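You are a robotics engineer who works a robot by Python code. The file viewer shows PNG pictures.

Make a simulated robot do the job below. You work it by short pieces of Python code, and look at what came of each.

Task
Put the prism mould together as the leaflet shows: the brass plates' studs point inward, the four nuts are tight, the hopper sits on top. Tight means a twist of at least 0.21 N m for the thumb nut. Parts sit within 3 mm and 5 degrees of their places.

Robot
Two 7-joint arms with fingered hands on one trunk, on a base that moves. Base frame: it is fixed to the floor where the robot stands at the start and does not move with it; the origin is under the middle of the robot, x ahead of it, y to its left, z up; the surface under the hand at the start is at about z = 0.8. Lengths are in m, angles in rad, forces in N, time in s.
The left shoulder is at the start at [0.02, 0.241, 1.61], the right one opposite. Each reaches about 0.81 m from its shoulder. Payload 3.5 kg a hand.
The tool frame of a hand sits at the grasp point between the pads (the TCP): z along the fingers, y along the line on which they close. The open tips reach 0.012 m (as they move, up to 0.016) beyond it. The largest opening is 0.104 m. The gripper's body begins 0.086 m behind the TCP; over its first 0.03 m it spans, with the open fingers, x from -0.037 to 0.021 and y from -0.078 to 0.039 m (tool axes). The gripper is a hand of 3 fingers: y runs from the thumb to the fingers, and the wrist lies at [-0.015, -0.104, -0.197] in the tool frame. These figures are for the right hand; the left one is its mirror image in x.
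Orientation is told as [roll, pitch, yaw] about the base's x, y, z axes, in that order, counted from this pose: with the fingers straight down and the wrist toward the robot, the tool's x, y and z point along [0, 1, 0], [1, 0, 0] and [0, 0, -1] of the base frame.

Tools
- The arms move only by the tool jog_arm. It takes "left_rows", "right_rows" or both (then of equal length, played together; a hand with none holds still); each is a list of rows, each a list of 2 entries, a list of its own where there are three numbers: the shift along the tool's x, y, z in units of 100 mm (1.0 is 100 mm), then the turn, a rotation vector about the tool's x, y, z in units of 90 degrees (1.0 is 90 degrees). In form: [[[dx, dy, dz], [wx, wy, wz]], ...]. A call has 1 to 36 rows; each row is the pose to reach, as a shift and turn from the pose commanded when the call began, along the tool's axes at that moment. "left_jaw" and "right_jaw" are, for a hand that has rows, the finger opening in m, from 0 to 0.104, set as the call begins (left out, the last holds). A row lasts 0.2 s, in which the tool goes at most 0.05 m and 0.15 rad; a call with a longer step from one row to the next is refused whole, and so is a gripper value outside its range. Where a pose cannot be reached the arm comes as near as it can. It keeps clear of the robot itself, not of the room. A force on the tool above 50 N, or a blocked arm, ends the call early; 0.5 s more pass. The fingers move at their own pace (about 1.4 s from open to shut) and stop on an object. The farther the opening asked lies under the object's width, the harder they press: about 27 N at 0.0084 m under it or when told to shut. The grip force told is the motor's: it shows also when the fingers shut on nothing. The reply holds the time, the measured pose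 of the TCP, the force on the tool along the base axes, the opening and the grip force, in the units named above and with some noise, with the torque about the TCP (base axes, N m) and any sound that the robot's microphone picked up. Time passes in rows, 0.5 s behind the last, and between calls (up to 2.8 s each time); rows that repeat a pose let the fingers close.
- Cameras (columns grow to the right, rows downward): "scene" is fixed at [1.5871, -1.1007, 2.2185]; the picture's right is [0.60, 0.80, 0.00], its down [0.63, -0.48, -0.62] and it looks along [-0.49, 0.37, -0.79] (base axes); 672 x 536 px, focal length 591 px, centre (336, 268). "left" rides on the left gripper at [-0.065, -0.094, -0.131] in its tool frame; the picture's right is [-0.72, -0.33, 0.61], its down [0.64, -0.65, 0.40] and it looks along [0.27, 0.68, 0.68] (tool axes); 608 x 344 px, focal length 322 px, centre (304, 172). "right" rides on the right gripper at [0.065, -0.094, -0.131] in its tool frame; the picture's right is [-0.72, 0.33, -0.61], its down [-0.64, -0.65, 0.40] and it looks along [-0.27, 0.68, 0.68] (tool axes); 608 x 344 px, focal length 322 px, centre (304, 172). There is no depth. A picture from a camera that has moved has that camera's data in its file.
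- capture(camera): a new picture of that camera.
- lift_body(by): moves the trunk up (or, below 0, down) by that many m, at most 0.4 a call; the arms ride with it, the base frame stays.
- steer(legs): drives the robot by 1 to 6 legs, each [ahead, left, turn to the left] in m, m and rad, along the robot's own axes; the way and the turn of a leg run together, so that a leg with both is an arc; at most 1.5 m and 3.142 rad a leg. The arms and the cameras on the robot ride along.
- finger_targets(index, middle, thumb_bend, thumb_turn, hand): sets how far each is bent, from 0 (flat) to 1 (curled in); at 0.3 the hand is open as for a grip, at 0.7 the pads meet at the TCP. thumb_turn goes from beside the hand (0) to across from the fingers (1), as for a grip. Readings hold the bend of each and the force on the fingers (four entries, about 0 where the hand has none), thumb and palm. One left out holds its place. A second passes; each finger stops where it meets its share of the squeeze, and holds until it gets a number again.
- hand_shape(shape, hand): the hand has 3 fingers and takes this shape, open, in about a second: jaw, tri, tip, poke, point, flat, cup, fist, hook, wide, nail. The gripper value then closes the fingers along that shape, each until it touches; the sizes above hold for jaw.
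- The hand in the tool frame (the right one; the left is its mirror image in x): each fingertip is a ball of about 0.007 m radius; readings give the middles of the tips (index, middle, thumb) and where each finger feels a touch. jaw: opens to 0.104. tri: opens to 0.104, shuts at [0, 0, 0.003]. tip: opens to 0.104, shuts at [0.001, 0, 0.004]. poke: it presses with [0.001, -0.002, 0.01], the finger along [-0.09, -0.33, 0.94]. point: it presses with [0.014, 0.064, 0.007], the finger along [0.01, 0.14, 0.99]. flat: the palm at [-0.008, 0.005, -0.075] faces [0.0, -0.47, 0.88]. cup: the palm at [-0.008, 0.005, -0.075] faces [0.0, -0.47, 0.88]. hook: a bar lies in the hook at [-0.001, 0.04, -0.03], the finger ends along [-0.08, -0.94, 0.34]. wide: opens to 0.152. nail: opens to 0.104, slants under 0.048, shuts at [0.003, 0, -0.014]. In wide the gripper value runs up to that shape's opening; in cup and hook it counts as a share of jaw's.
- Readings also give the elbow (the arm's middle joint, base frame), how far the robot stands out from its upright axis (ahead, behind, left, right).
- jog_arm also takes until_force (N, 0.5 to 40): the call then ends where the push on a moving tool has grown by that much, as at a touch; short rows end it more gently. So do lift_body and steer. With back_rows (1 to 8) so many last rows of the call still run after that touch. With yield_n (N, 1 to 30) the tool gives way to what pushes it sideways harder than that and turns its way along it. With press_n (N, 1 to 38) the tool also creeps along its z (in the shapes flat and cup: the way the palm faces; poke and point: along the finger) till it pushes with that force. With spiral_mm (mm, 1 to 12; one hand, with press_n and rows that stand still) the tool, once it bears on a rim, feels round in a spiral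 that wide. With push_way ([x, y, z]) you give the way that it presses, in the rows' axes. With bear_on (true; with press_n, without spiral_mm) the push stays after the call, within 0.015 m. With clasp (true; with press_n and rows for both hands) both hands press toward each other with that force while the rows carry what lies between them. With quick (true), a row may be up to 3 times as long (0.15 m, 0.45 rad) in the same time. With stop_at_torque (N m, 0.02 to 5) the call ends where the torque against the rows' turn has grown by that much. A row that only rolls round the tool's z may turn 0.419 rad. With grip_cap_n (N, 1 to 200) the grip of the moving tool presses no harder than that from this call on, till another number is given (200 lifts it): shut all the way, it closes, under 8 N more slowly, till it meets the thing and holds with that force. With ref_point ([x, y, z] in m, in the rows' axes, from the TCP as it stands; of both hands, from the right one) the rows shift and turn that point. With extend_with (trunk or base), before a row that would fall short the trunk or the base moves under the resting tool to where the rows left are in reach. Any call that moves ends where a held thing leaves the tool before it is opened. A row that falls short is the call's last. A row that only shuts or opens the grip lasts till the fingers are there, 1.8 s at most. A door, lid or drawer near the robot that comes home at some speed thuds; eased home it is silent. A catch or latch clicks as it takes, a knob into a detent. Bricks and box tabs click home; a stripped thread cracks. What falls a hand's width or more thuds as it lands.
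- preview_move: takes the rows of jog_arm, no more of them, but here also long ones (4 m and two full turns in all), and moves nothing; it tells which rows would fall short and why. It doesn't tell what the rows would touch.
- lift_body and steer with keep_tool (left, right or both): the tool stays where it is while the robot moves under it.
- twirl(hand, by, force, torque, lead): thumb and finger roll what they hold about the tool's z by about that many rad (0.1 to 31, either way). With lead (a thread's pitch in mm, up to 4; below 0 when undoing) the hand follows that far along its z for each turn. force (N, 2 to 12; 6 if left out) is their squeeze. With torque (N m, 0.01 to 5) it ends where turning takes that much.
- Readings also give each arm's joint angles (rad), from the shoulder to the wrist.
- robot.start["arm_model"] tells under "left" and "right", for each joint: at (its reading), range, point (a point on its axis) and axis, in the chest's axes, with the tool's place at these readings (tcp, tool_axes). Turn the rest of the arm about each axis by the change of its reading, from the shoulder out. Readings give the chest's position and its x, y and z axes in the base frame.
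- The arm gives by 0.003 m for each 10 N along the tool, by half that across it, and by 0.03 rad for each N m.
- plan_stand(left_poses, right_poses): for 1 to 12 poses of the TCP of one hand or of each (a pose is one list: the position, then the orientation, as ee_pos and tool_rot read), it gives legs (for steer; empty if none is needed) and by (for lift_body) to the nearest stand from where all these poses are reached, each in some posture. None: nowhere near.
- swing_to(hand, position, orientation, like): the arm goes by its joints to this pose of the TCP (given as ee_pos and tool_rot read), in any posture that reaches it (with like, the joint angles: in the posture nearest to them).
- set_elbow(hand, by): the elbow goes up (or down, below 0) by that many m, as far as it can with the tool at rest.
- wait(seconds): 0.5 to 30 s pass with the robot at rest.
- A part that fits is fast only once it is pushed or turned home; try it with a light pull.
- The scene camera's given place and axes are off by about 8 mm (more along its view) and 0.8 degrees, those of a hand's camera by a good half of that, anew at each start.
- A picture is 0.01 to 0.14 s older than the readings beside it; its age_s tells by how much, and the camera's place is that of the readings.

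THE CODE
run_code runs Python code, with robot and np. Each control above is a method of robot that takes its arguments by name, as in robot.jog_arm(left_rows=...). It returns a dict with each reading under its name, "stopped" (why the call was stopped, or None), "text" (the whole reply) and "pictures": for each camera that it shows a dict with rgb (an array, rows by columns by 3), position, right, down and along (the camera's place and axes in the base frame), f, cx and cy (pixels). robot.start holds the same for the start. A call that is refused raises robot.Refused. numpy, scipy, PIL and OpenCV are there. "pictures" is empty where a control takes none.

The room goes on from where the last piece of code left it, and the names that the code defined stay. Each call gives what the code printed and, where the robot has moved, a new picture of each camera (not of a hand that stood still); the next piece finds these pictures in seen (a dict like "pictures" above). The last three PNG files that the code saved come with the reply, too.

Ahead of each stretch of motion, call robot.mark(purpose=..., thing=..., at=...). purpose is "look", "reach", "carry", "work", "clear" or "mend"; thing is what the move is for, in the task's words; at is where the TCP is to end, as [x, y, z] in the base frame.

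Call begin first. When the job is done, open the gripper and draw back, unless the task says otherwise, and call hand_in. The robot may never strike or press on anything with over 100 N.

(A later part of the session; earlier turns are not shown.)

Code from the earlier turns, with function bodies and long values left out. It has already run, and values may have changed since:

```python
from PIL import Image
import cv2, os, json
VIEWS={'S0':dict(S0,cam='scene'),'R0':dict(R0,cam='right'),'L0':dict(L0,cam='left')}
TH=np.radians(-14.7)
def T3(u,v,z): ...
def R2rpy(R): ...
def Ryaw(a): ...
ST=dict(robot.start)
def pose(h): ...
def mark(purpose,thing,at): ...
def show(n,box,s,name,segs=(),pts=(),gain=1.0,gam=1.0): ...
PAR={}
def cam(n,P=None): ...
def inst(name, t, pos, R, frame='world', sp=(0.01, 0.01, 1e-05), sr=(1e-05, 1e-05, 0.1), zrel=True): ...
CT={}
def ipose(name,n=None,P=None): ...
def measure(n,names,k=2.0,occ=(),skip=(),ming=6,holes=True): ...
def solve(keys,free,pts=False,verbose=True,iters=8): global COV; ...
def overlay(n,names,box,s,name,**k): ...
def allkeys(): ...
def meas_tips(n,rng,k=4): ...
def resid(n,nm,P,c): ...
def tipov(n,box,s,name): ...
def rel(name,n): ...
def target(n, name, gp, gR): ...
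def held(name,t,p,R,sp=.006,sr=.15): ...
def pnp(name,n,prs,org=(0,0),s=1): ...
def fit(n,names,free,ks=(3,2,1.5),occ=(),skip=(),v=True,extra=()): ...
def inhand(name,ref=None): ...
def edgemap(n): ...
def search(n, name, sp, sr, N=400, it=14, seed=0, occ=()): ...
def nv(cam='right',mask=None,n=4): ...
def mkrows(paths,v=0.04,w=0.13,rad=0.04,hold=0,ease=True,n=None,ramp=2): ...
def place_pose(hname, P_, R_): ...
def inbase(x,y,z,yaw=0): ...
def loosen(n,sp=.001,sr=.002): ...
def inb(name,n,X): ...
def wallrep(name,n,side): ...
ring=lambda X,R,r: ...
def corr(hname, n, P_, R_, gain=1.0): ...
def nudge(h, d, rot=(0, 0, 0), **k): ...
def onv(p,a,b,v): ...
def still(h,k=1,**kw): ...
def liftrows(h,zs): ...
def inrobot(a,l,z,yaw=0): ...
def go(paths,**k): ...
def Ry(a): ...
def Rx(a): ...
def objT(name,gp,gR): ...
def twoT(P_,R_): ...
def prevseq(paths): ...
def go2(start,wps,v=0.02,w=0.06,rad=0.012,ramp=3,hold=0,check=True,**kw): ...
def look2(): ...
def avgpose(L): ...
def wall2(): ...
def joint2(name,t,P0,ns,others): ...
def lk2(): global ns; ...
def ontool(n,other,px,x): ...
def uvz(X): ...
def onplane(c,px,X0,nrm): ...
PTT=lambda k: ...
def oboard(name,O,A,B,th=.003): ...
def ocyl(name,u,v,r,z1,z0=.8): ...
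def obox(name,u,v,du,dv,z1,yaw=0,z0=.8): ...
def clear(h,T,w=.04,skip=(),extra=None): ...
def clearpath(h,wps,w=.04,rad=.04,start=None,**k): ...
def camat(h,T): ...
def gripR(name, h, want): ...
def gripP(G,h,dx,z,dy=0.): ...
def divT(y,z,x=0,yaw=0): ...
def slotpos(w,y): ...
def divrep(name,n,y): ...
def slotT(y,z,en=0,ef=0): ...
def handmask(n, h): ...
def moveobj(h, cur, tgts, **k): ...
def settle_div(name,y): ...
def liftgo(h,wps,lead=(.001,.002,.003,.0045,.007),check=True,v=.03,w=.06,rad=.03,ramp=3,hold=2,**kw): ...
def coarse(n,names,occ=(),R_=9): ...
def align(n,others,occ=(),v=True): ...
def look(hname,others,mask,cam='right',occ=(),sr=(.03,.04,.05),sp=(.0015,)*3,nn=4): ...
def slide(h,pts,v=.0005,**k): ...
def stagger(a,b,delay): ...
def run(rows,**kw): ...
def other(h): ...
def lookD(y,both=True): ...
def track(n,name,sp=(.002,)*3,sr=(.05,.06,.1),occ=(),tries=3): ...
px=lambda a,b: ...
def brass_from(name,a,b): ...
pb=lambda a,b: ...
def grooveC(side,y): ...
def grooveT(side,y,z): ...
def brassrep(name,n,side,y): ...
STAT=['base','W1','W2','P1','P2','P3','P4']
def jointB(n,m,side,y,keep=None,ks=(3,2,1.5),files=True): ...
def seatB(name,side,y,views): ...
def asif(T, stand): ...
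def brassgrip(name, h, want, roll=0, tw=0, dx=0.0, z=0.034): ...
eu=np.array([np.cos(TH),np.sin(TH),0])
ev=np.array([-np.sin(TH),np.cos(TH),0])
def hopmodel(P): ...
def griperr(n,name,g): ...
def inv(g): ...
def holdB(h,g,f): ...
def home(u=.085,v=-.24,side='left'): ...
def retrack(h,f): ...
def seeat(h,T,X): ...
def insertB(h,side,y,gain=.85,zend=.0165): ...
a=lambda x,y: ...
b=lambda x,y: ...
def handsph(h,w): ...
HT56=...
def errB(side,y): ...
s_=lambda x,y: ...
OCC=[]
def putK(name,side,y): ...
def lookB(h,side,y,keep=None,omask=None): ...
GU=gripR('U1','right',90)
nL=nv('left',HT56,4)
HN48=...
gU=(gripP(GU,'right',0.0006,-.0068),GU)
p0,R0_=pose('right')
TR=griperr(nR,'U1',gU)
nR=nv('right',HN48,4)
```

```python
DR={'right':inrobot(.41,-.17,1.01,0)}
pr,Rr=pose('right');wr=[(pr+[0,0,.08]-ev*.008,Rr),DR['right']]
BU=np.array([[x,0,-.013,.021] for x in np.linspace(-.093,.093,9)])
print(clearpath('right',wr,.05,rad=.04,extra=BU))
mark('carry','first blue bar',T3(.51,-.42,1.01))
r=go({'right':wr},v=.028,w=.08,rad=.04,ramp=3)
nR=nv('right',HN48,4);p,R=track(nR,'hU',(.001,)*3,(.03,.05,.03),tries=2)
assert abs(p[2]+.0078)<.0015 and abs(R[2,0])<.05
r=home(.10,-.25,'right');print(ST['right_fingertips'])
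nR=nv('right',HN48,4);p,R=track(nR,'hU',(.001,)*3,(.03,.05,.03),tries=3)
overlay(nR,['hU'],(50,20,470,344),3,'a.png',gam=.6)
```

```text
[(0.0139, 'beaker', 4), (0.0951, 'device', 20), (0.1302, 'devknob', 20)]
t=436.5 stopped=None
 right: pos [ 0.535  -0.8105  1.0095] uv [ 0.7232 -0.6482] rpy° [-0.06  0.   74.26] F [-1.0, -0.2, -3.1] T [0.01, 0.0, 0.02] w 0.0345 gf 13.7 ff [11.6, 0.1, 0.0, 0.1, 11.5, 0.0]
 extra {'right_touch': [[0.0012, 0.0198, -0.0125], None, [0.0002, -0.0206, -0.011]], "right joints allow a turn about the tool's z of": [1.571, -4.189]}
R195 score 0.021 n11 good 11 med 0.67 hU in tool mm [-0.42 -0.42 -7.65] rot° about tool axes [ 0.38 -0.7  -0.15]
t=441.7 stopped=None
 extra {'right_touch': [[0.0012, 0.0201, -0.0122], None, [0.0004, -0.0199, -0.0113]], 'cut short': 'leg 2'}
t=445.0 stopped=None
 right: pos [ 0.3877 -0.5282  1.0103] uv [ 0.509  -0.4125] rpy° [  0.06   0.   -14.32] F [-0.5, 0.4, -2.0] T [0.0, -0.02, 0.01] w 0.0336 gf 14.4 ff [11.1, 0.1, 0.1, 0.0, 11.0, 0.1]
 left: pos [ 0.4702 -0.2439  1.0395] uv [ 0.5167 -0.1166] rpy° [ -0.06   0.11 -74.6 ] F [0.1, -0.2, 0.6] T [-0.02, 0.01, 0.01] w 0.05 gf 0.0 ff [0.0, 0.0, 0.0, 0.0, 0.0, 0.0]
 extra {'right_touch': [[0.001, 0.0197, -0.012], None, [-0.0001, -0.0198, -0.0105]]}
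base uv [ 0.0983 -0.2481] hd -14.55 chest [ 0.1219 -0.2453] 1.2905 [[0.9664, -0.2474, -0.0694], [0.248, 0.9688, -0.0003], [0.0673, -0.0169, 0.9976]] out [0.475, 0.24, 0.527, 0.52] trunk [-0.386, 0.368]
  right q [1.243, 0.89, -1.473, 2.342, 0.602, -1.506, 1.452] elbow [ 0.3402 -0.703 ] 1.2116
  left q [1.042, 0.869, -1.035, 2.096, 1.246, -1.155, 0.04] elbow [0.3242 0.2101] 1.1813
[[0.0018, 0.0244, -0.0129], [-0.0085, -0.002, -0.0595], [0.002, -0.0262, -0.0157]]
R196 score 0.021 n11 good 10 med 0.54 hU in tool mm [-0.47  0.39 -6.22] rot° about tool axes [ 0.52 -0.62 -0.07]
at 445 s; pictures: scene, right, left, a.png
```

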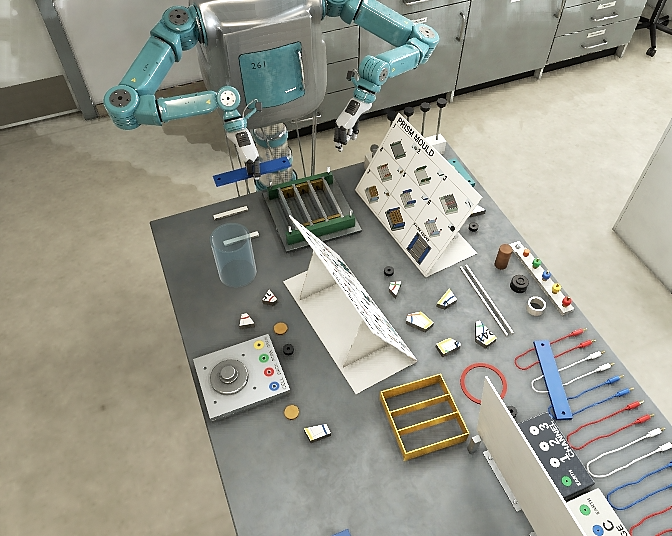

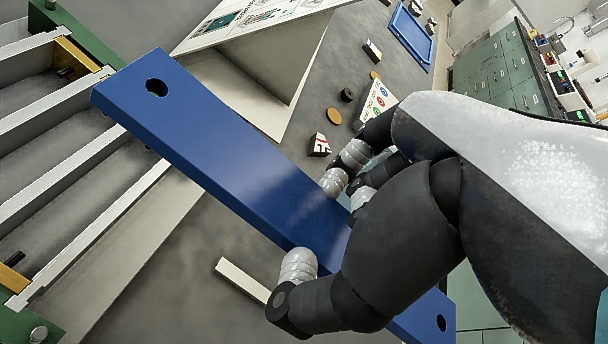

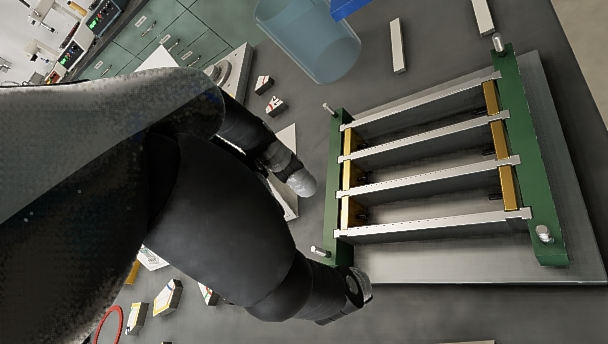

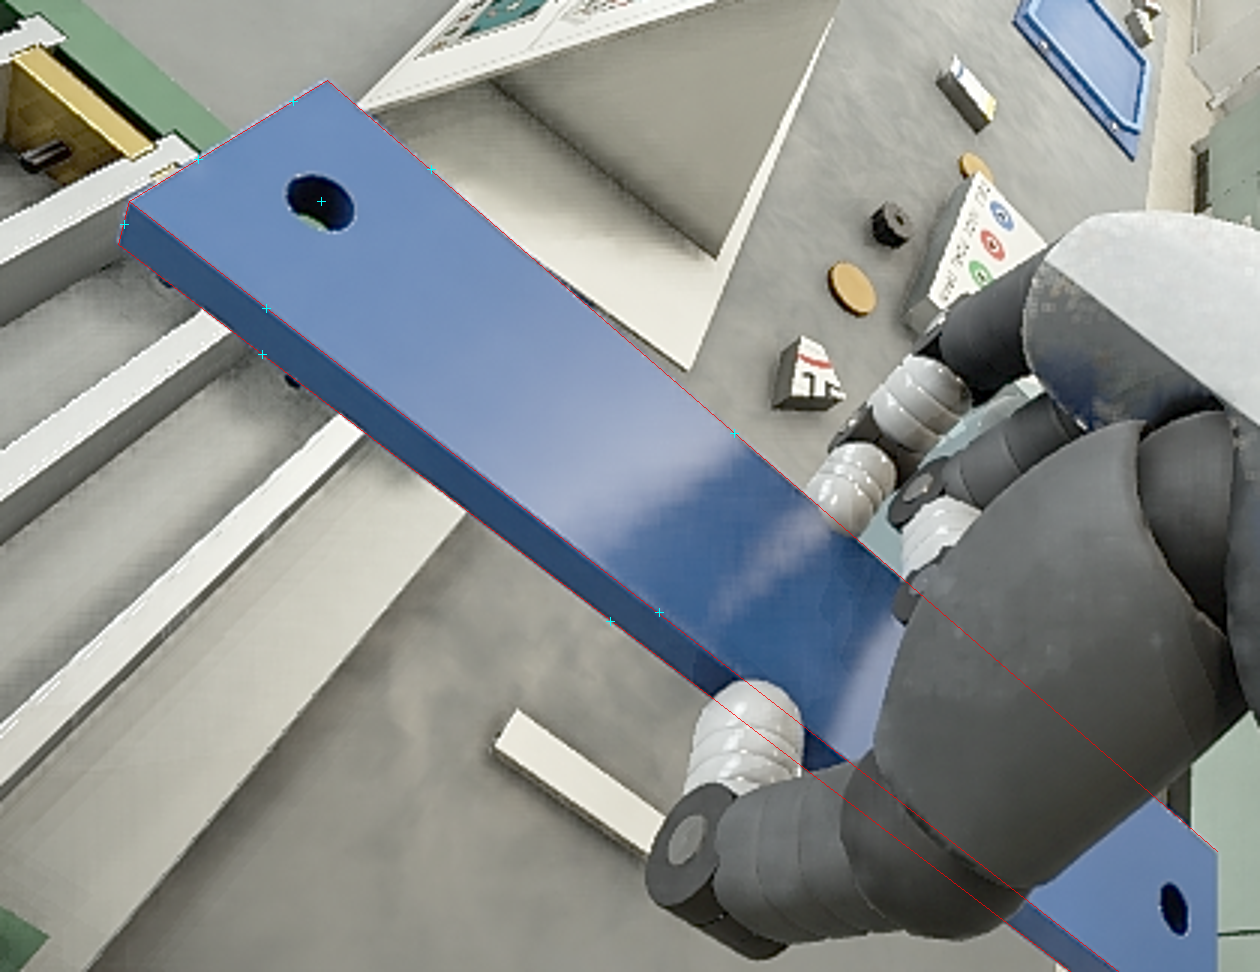

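```python
HNU=[[(608,85),(410,88),(388,102),(345,145),(318,180),(322,200),(340,198),(343,228),(349,240),(345,275),(322,283),(320,250),(298,243),(278,256),(274,292),(262,312),(268,330),(300,343),(345,332),(380,338),(396,318),(440,283),(468,256),(476,275),(500,344),(608,344)]]
nR=nv('right',HNU,4);p,R=track(nR,'hU',(.001,)*3,(.03,.03,.03),tries=2)
def barT(side,z):return inbase(side*PAR['d.Ps']/2,0,z,UY)
for UY in(np.pi/2,-np.pi/2):
    T=place_pose('hU',*barT(1,.0765))
    if abs(np.degrees(R2rpy(T[1])[2]-TH))<30:break
print(UY,uvz(T[0]),np.degrees(R2rpy(T[1]))-[0,0,np.degrees(TH)])
for cand in[(T3(.50,-.10,.96),Ryaw(TH+np.radians(a))) for a in(-50,-35,-20)]+[(T3(.49,-.11,.94),Ryaw(TH+np.radians(a))@Ry(-15)) for a in(-35,-20)]:
    print([seeat('left',cand,inbase(.104,y,.08)[0]) for y in(.099,-.099)],clear('left',cand,.05))
```

```text
R197 score 0.024 n15 good 13 med 0.47 hU in tool mm [-0.4   0.46 -6.07] rot° about tool axes [ 0.31 -0.65 -0.01]
-1.5707963267948966 [ 0.638  -0.252   0.8839] [ 0.6461 -0.3135 -1.6264]
[array([253., 193., 326.]), array([299.,  41., 392.])] [(0.0649, 'leaf1', 10), (0.1021, 'post-11', 10), (0.1088, 'silver', 10)]
[array([274., 160., 326.]), array([352.,   1., 356.])] [(0.0707, 'leaf1', 10), (0.0961, 'post-11', 10), (0.1111, 'silver', 10)]
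[array([300., 132., 319.]), array([419., -36., 311.])] [(0.0776, 'leaf1', 10), (0.0904, 'post-11', 10), (0.1092, 'wall-1', 10)]
[array([232., 160., 310.]), array([335.,  26., 371.])] [(0.0501, 'leaf1', 17), (0.0719, 'post-11', 10), (0.0817, 'knob0', 17)]
[array([265., 133., 313.]), array([401.,   6., 340.])] [(0.0659, 'post-11', 10), (0.0697, 'leaf1', 16), (0.085, 'wall-1', 10)]
at 445 s; pictures: none, as the robot has not moved
```

```python
def handdist(TL_,TR_,wl=.05,wr=.05):
    A=handsph('left',wl);B=handsph('right',wr);XA=TL_[0]+A[:,:3]@TL_[1].T;XB=TR_[0]+B[:,:3]@TR_[1].T
    return (np.linalg.norm(XA[:,None]-XB[None],axis=2)-A[:,3][:,None]-B[:,3][None]).min()
def hidden(o,X,h,Th,w):
    S=handsph(h,w);C=Th[0]+S[:,:3]@Th[1].T;d=X-o;L_=np.linalg.norm(d);d=d/L_;t=np.clip((C-o)@d,0,L_)
    k=np.linalg.norm(C-o,axis=1)>.045
    return (np.linalg.norm(C-o-t[:,None]*d,axis=1)-S[:,3])[k].min()
mk=np.ones((344,608),np.uint8);cv2.fillPoly(mk,[np.array(HT56[0],np.int32)],0);mk[[0,-1]]=0;mk[:,[0,-1]]=0;DT=cv2.distanceTransform(mk,cv2.DIST_L2,3)
res=[]
for u in np.arange(.50,.70,.02):
  for v in(-.10,-.08,-.06,-.04):
    for z in(.95,.98,1.01,1.04):
      for a in(-90,-75,-60,-45,-30):
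        cand=(T3(u,v,z),Ryaw(TH+np.radians(a)));Xs=[inbase(.104,y,.085)[0] for y in(.099,-.099)];S=[seeat('left',cand,X_) for X_ in Xs]
        if not all(0<s[0]<607 and 0<s[1]<343 for s in S):continue
        d=min(DT[int(s[1]),int(s[0])] for s in S);o=cand[0]+cand[1]@CT['left'][0]
        if d<18:continue
        res.append((round(float(S[0][2]+S[1][2])),round(u,2),v,z,a,float(d),round(handdist(cand,T),3),clear('left',cand,.05)[0][0],[round(hidden(o,X_,'right',T,.05),3) for X_ in Xs]))
res=[r_ for r_ in res if r_[6]>.03 and r_[7]>.025]
for r_ in sorted(res)[:12]:print(r_)
```

```text
(535, np.float64(0.66), -0.1, 1.04, -30, 24.829999923706055, np.float64(0.109), 0.1278, [np.float64(0.057), np.float64(-0.031)])
(564, np.float64(0.64), -0.1, 1.04, -30, 26.739999771118164, np.float64(0.098), 0.1257, [np.float64(0.05), np.float64(-0.032)])
(567, np.float64(0.68), -0.1, 1.04, -45, 25.78499984741211, np.float64(0.12), 0.1248, [np.float64(0.073), np.float64(-0.019)])
(573, np.float64(0.66), -0.1, 0.95, -75, 22.920000076293945, np.float64(0.076), 0.0623, [np.float64(0.095), np.float64(0.001)])
(585, np.float64(0.68), -0.1, 1.01, -60, 22.920000076293945, np.float64(0.101), 0.1051, [np.float64(0.086), np.float64(-0.01)])
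(590, np.float64(0.64), -0.1, 0.95, -75, 21.29789924621582, np.float64(0.073), 0.0579, [np.float64(0.094), np.float64(-0.006)])
(590, np.float64(0.64), -0.1, 0.98, -60, 21.010000228881836, np.float64(0.081), 0.0857, [np.float64(0.077), np.float64(-0.008)])
(593, np.float64(0.62), -0.1, 1.04, -30, 27.69499969482422, np.float64(0.088), 0.1235, [np.float64(0.045), np.float64(-0.026)])
(594, np.float64(0.66), -0.1, 1.04, -45, 31.514999389648438, np.float64(0.112), 0.1226, [np.float64(0.067), np.float64(-0.024)])
(596, np.float64(0.68), -0.1, 0.98, -75, 30.559999465942383, np.float64(0.086), 0.0875, [np.float64(0.095), np.float64(-0.006)])
(598, np.float64(0.68), -0.1, 0.95, -90, 47.750030517578125, np.float64(0.078), 0.0668, [np.float64(0.095), np.float64(0.001)])
(607, np.float64(0.62), -0.1, 1.01, -45, 22.920000076293945, np.float64(0.09), 0.1033, [np.float64(0.057), np.float64(-0.016)])
at 445 s; pictures: none, as the robot has not moved
```

```python
LV5=(T3(.635,-.095,.97),Ryaw(TH+np.radians(-65)))
wr=[(T[0]+[0,0,.05]-eu*.015,T[1]),T];wl=[(T3(.59,-.085,1.0),None),LV5]
print(clearpath('right',wr,.05,rad=.04,extra=BU),clearpath('left',wl,.05))
rr=mkrows({'right':wr},v=.025,w=.08,rad=.04,ramp=3,hold=2);rl=mkrows({'left':wl},v=.025,w=.1)
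mark('carry','first blue bar',T[0])
r=run(stagger(rl,rr,1))
def barrep(name,n,side):
    for X_ in sorted([inb(name,n,[s*PAR['d.Hs']/2,0,0]) for s in(1,-1)],key=lambda X:X[1]):
        print(' left ' if X_[1]>0 else ' right','hole off post mm',((X_-[side*PAR['d.Ps']/2,np.sign(X_[1])*PAR['d.Hs']/2,0])*1000).round(2),end=' |')
    print(' lean°',np.degrees((ipose('base')[1].T@ipose(name,n)[1][:,2])[:2]).round(2))
def lookU(side,omask=None,h='right',mask=None):
    o=other(h);n=nv(h,mask or HNU,4);track(n,'hU',(.0007,)*3,(.02,.03,.02),tries=1);align(n,STAT,['hU']+OCC,v=False);barrep('hU',n,side)
    p,R=ipose('hU',n);bp,bR=ipose('base');inst('JU','blue',bR.T@(p-bp),bR.T@R,frame='base',sp=(.005,)*3,sr=(.05,)*3)
    m=nv(o,omask or HT56,4);VIEWS[m]['mask']=(omask or HT56)+handmask(m,h);align(m,STAT,['JU']+OCC,v=False)
    for k in(3,2,1.5):
        for q in(n,m):measure(q,['JU'],k if q==m else 1.5)
        SD=solve([(q,nm) for q in(n,m) for nm in ['JU']+STAT],['o.JU.',f'v.{n}.',f'v.{m}.'],verbose=False)
    print([(q,len(resid(q,'JU',PAR,cam(q))),float(np.median(np.abs(resid(q,'JU',PAR,cam(q)))).round(2))) for q in(n,m)],'sd mm',[round(float(SD[f'o.JU.{i}'])*1000,2) for i in range(3)])
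    barrep('JU',n,side);p,R=rel('JU',n);print('in tool',(p*1000).round(2));return n,m
n,m=lookU(1)
overlay(n,['JU','base','W1'],(30,0,500,344),2.6,'a.png',gam=.6);overlay(m,['JU','base','W1'],(260,0,500,260),4,'b.png',gam=.6)
```

```text
[(-0.0089, 'post1-1', 20), (-0.007, 'post11', 28), (0.0213, 'wall1', 20), (0.088, 'beaker', 20)] [(0.0748, 'leaf1', 11), (0.079, 'post11', 0), (0.1067, 'wall1', 0), (0.1524, 'knob0', 12)]
t=448.3 stopped=None
 left: pos [ 0.5882 -0.254   0.9697] uv [ 0.6334 -0.0964] rpy° [ -0.06   0.11 -79.76] F [0.1, -0.7, 0.5] T [0.04, 0.02, 0.04] w 0.05 gf 0.1 ff [0.1, 0.0, 0.0, 0.1, 0.0, 0.0]
 right: pos [ 0.5538 -0.4055  0.8838] uv [ 0.6386 -0.2517] rpy° [  0.57  -0.46 -16.5 ] F [-0.4, 0.0, -2.0] T [0.02, 0.0, -0.02] w 0.0336 gf 14.4 ff [11.1, 0.0, 0.0, 0.0, 11.0, 0.1]
 extra {'left_mean force': [0.07, 0.14, 0.31], 'right_mean force': [-0.3, -0.02, -1.89], 'right_touch': [[0.0008, 0.0202, -0.0121], None, [-0.0003, -0.0203, -0.0108]], "left joints allow a turn about the tool's z of": [1.047, -3.316], "right joints allow a turn about the tool's z of": [1.047, -0.873]}
R198 score 0.024 n15 good 14 med 0.23 hU in tool mm [-0.57  0.28 -6.05] rot° about tool axes [ 0.6  -0.01 -0.25]
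 right hole off post mm [-0.4  -0.69 74.52] | left  hole off post mm [-0.48 -0.7  76.33] | lean° [ 0.14 -0.52]
[('R198', 15, 0.24), ('L199', 14, 0.6)] sd mm [0.06, 0.11, 0.13]
 right hole off post mm [-0.45 -0.71 74.5 ] | left  hole off post mm [-0.47 -0.72 76.36] | lean° [ 0.19 -0.54]
in tool [-0.57  0.26 -6.06]
at 448 s; pictures: scene, right, left, a.png, b.png
```

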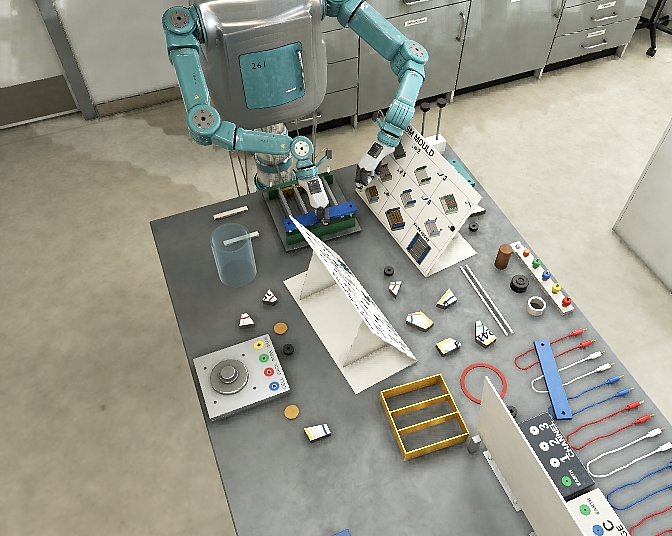

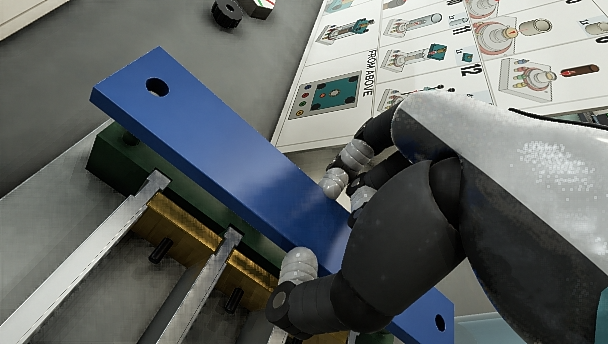

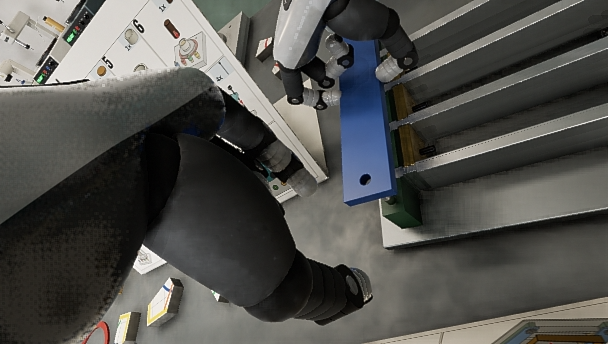

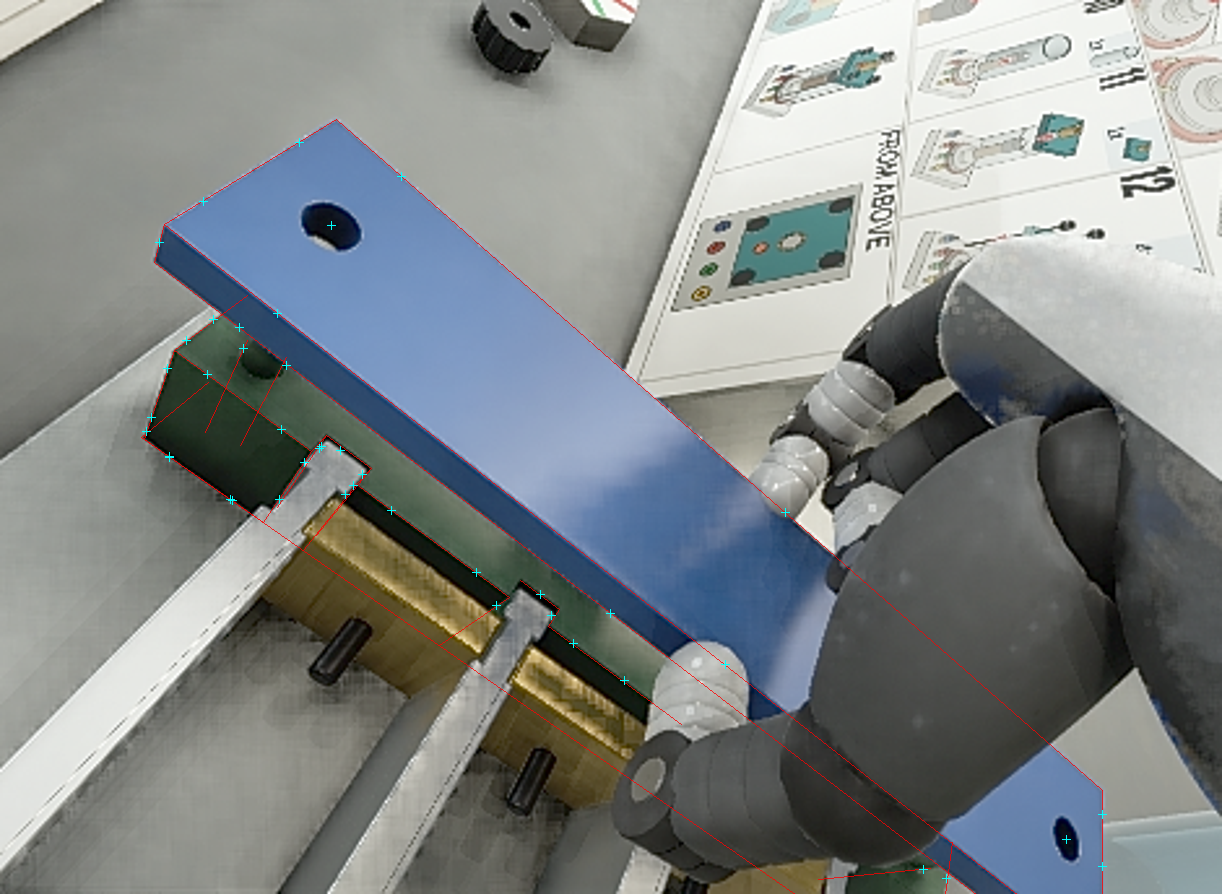

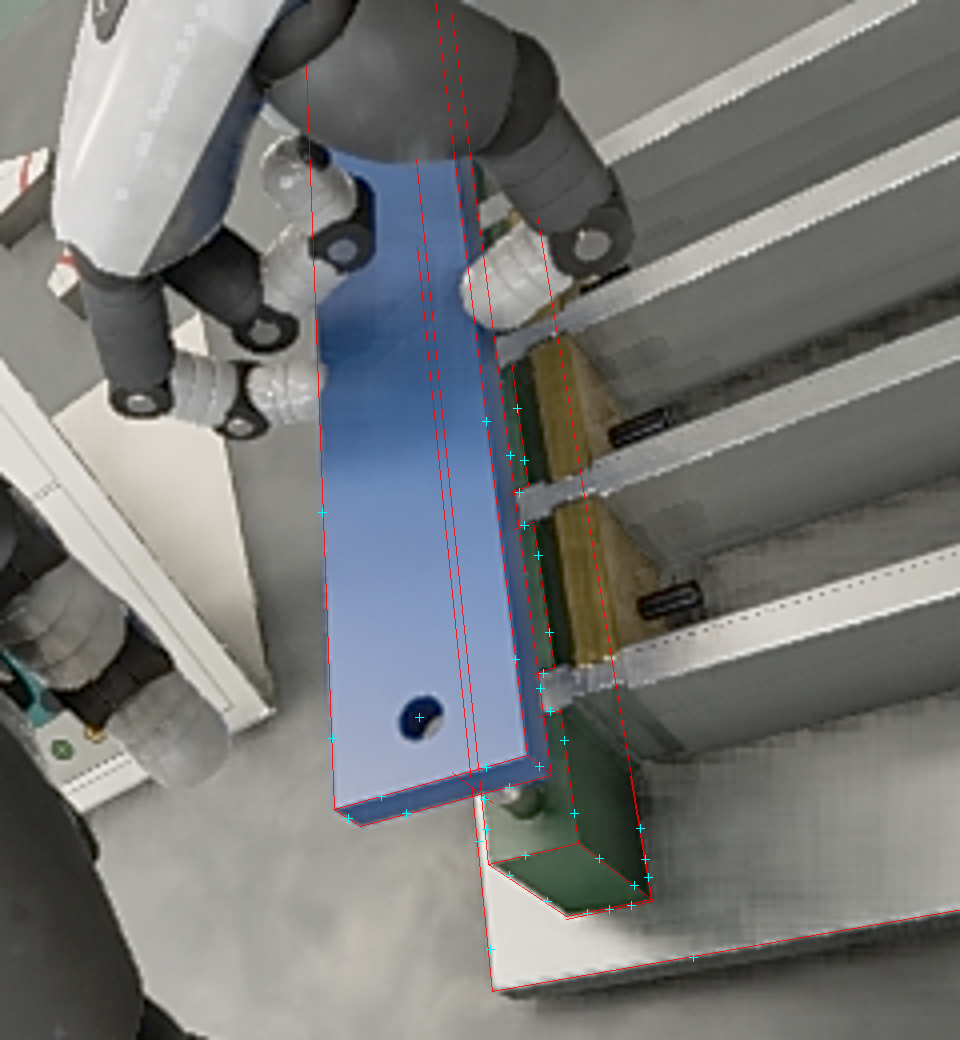

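```python
r=moveobj('right',ipose('JU'),[barT(1,.0735),barT(1,.0675)],v=.0015,w=.008,rad=.001,ramp=1,hold=1,check=False)
n,m=lookU(1)
overlay(n,['JU'],(120,55,200,125),9,'a.png',gam=.6);overlay(n,['JU'],(410,290,470,344),10,'b.png',gam=.6);overlay(m,['JU'],(330,150,420,230),9,'c.png',gam=.6)
```

```text
t=450.0 stopped=None
 right: pos [ 0.5533 -0.4049  0.8761] uv [ 0.6379 -0.2512] rpy° [  0.06  -0.52 -16.5 ] F [1.2, 0.8, -2.1] T [0.0, 0.01, 0.0] w 0.0336 gf 14.1 ff [11.0, 0.0, 0.1, 0.0, 11.0, 0.0]
 extra {'right_touch': [[0.0008, 0.0191, -0.0122], None, [-0.0001, -0.0198, -0.0111]], "right joints allow a turn about the tool's z of": [1.047, -0.873]}
R200 score 0.024 n15 good 14 med 0.22 hU in tool mm [-0.75  0.08 -6.23] rot° about tool axes [ 0.78  0.16 -0.45]
 right hole off post mm [ 0.67  0.3  67.21] | left  hole off post mm [ 0.19  0.3  68.48] | lean° [ 0.3  -0.37]
[('R200', 15, 0.3), ('L201', 14, 0.71)] sd mm [0.06, 0.11, 0.14]
 right hole off post mm [ 0.56  0.41 67.29] | left  hole off post mm [ 0.47  0.41 68.13] | lean° [ 0.18 -0.24]
in tool [-0.64  0.19 -6.1 ]
at 450 s; pictures: scene, right, a.png, b.png, c.png
```

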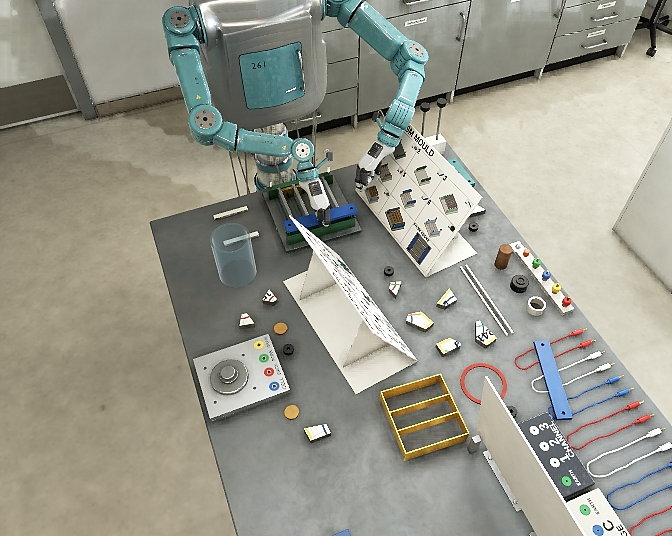

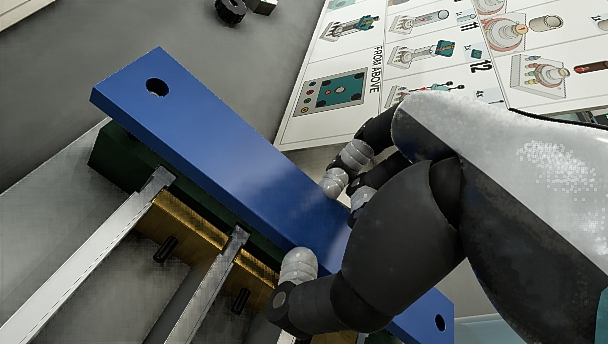

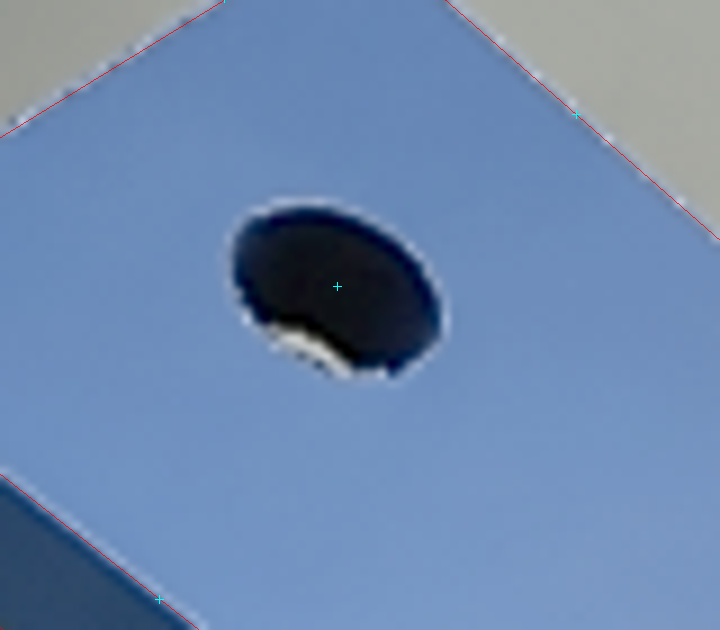

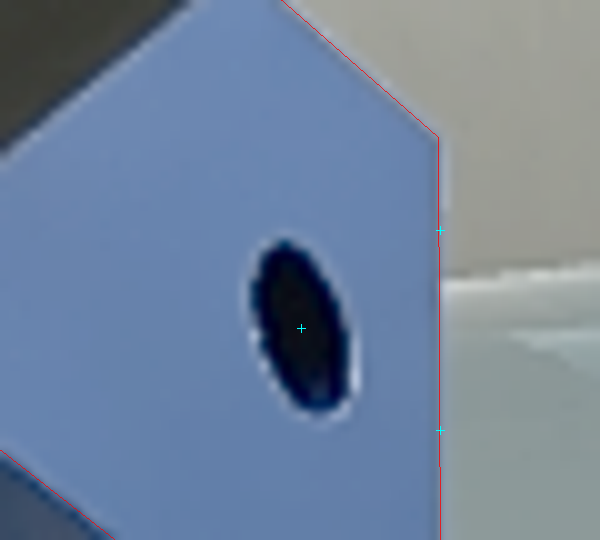

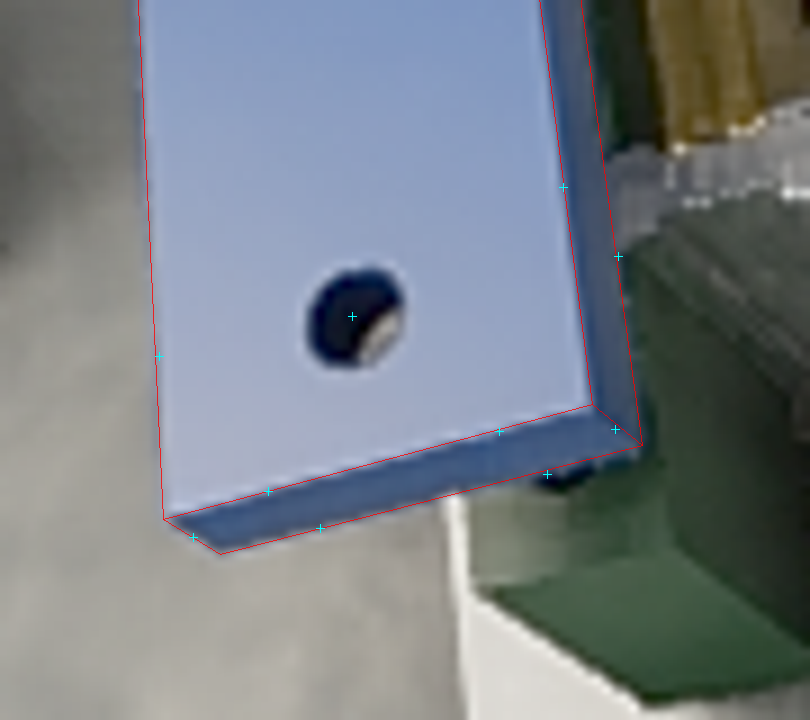

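```python
r=slide('right',[(-.4,-.3,-2),(-.4,-.3,-29)],v=.003,until_force=4)
n,m=lookU(1)
```

```text
t=452.3 stopped=stopped in row 9 (right hand): the force on the tool changed by as much as was asked; the commanded pose now lies on the row's line, as far along as the tool got
 right: pos [ 0.5515 -0.4056  0.8577] uv [ 0.6364 -0.2524] rpy° [  0.11  -0.57 -16.5 ] F [0.5, -1.3, -2.6] T [0.0, -0.02, 0.07] w 0.0339 gf 13.9 ff [12.4, 0.0, 0.1, 0.0, 12.7, 0.0]
 extra {'right_touch': [[0.0012, 0.0197, -0.0121], None, [0.0017, -0.0195, -0.0097]], "right joints allow a turn about the tool's z of": [0.873, -0.873], 'stopped in row 9 (right hand)': "the force on the tool changed by as much as was asked; the commanded pose now lies on the row's line, as far along as the tool got"}
R202 score 0.024 n11 good 11 med 0.34 hU in tool mm [-0.2   0.29 -6.47] rot° about tool axes [ 1.23 -0.01  0.18]
 right hole off post mm [-0.7   0.49 50.55] | left  hole off post mm [ 0.31  0.48 50.75] | lean° [ 0.71 -0.06]
[('R202', 11, 0.33), ('L203', 12, 0.3)] sd mm [0.07, 0.14, 0.16]
 right hole off post mm [-0.71  0.62 50.58] | left  hole off post mm [ 0.64  0.61 50.38] | lean° [0.61 0.05]
in tool [-0.07  0.43 -6.31]
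at 452 s; pictures: scene, right
```

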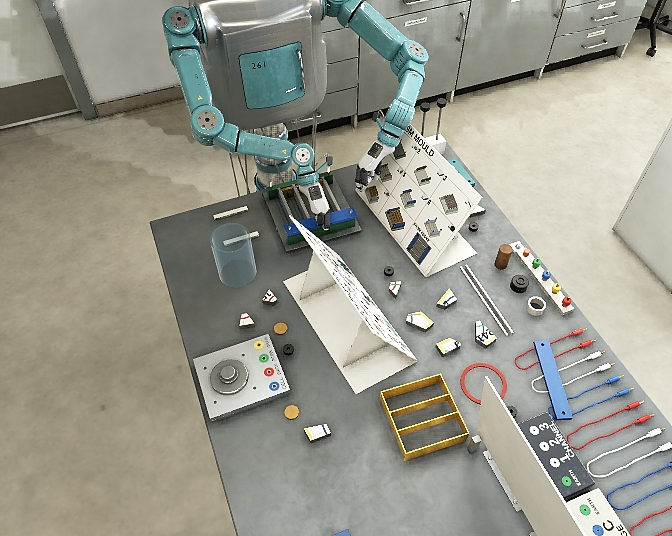

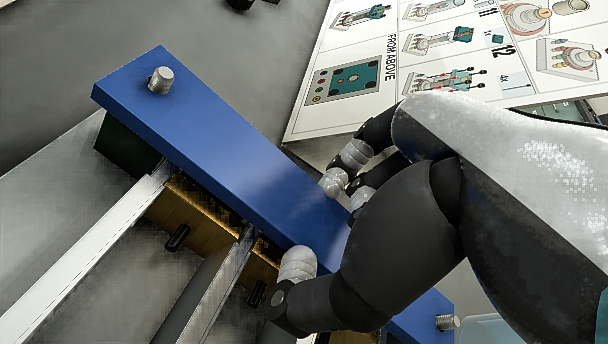

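```python
r=moveobj('right',ipose('JU'),[barT(1,.0495),barT(1,.0388)],v=.002,w=.008,rad=.001,ramp=1,check=False,until_force=5)
n,m=lookU(1)
```

```text
t=454.1 stopped=stopped in row 7 (right hand): the force on the tool changed by as much as was asked; the commanded pose now lies on the row's line, as far along as the tool got
 right: pos [ 0.553  -0.4067  0.8537] uv [ 0.6381 -0.2531] rpy° [ -0.11  -0.92 -16.39] F [-1.2, -0.3, -2.0] T [-0.03, 0.02, -0.01] w 0.0338 gf 13.9 ff [11.8, 0.0, 0.0, 0.0, 11.8, 0.0]
 extra {'right_touch': [[0.0007, 0.0206, -0.011], None, [0.0018, -0.0197, -0.0103]], "right joints allow a turn about the tool's z of": [0.873, -0.873], 'stopped in row 7 (right hand)': "the force on the tool changed by as much as was asked; the commanded pose now lies on the row's line, as far along as the tool got"}
R204 score 0.024 n13 good 12 med 0.40 hU in tool mm [-0.11  0.29 -6.24] rot° about tool axes [0.91 0.66 0.01]
 right hole off post mm [-0.01 -0.8  44.06] | left  hole off post mm [ 0.38 -0.81 46.17] | lean° [-0.05 -0.61]
[('R204', 13, 0.39), ('L205', 12, 0.33)] sd mm [0.06, 0.14, 0.15]
 right hole off post mm [-0.04 -0.77 44.07] | left  hole off post mm [ 0.53 -0.78 46.04] | lean° [-0.   -0.57]
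in tool [-0.08  0.33 -6.18]
at 454 s; pictures: scene, right
```

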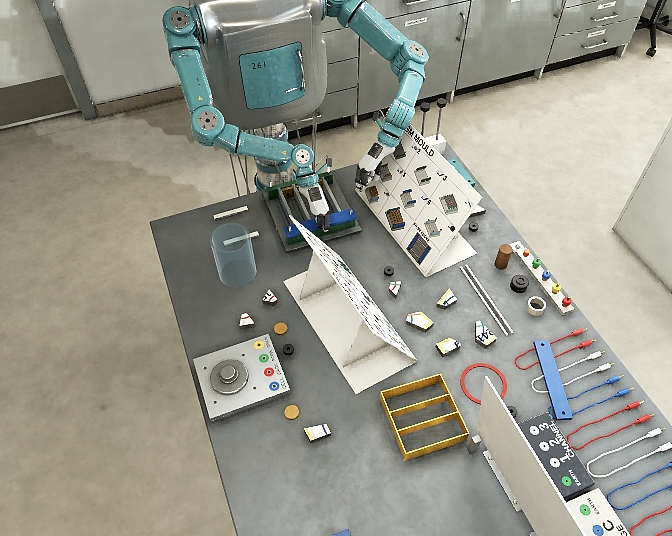

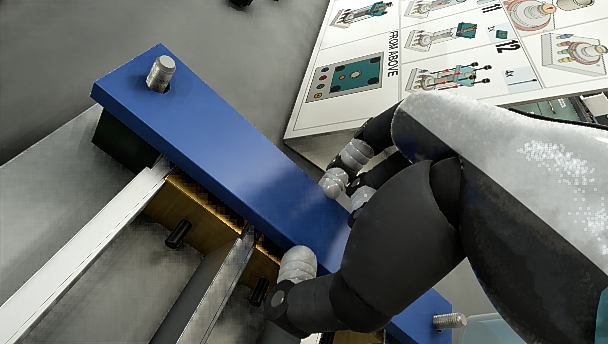

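```python
r=slide('right',[(-.2,.5,-.8),(-.2,.5,-5.6)],v=.0015,until_force=7)
n,m=lookU(1)
```

```text
t=455.3 stopped=None
 right: pos [ 0.5533 -0.4073  0.8486] uv [ 0.6385 -0.2536] rpy° [  0.06  -1.09 -15.93] F [0.6, -0.1, -1.1] T [-0.01, 0.04, 0.03] w 0.0338 gf 14.3 ff [12.4, 0.0, 0.0, 0.1, 12.1, 0.1]
 extra {'right_touch': [[0.0, 0.0198, -0.0109], None, [0.0004, -0.0199, -0.0093]], "right joints allow a turn about the tool's z of": [0.873, -0.873]}
R206 score 0.023 n13 good 11 med 0.38 hU in tool mm [-0.23  0.24 -6.33] rot° about tool axes [1.24 0.05 0.12]
 right hole off post mm [ 0.57 -0.07 40.78] | left  hole off post mm [-0.4  -0.08 40.56] | lean° [0.19 0.06]
[('R206', 13, 0.37), ('L207', 12, 0.38)] sd mm [0.08, 0.13, 0.16]
 right hole off post mm [ 0.47 -0.04 40.82] | left  hole off post mm [-0.27 -0.04 40.43] | lean° [0.21 0.12]
in tool [-0.19  0.25 -6.3 ]
at 455 s; pictures: scene, right
```

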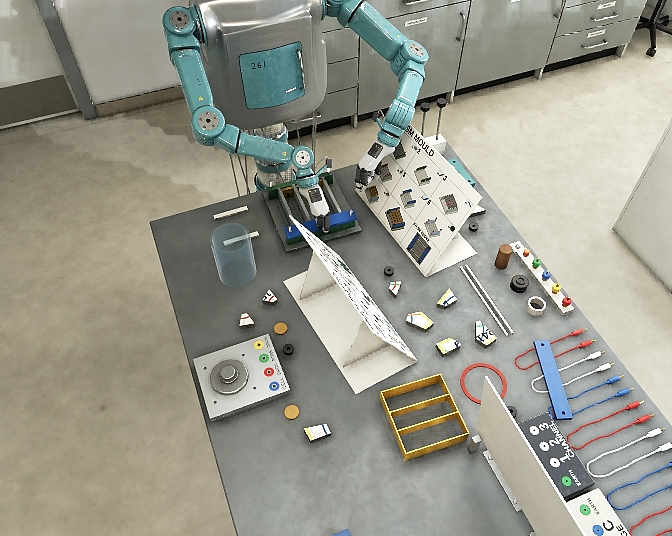

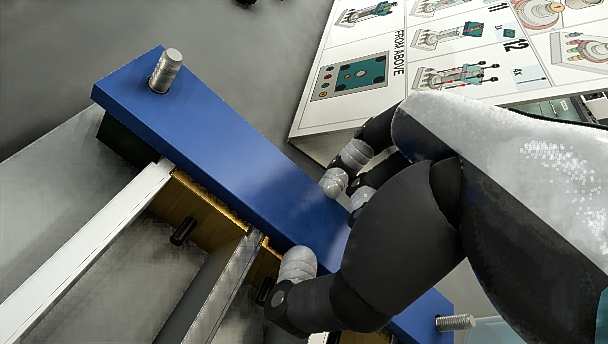

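```python
DR={'right':inrobot(.44,-.17,1.135),'left':inrobot(.44,.21,1.135)}
pr,Rr=pose('right');wr=[(pr+[0,0,.06],Rr),DR['right']];wl=[DR['left']]
rr=mkrows({'right':wr},v=.035,w=.1,rad=.04,ramp=3);rr['right_rows']=liftrows('right',(0,0,.0005))+rr['right_rows']
rl=mkrows({'left':[(T3(.60,-.085,1.08),Ryaw(TH+np.radians(-40))),DR['left']]},v=.025,w=.12)
print(clearpath('left',[(T3(.60,-.085,1.08),Ryaw(TH+np.radians(-40))),DR['left']],.05))
mark('clear','first blue bar',DR['right'][0])
r=run(stagger(rr,rl,2),right_jaw=.048,left_jaw=.044)
bp,bR=ipose('base');P_,R_=barT(1,.04);inst('V1','blue',bR.T@(P_-bp),bR.T@R_,frame='base',sp=(.001,)*3,sr=(.005,)*3);OCC.append('V1')
a=show('R161',(115,135,210,220),8,None,gam=.5);b=show('R198',(205,0,250,35),16,None,gam=.6);c_=show('L129',(450,310,520,344),10,None,gam=.6);d_=show('L125',(380,320,470,344),8,None,gam=.6)
I=Image.new('RGB',(1500,1000));I.paste(a,(0,0));I.paste(b,(770,0));I.paste(c_,(770,600));I.save('a.png')
```

```text
[(0.0759, 'leaf1', 11), (0.0783, 'post11', 0), (0.1063, 'wall1', 0), (0.1671, 'knob0', 10)]
t=459.9 stopped=None
 right: pos [ 0.4143 -0.5384  1.1334] uv [ 0.5374 -0.4156] rpy° [  0.06  -0.17 -14.73] F [-0.3, -0.1, 0.3] T [0.01, 0.02, 0.02] w 0.0483 gf 0.1 ff [0.0, 0.0, 0.0, 0.0, 0.0, 0.1]
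 left: pos [ 0.5111 -0.1694  1.1348] uv [ 0.5374 -0.0342] rpy° [  0.06   0.   -14.32] F [0.1, -0.1, 0.0] T [0.03, -0.02, -0.03] w 0.0441 gf 0.1 ff [0.0, 0.1, 0.0, 0.1, 0.1, 0.0]
 extra {"left joints allow a turn about the tool's z of": [3.84, -1.92], "right joints allow a turn about the tool's z of": [2.269, -4.014]}
at 460 s; pictures: scene, right, left, a.png
```

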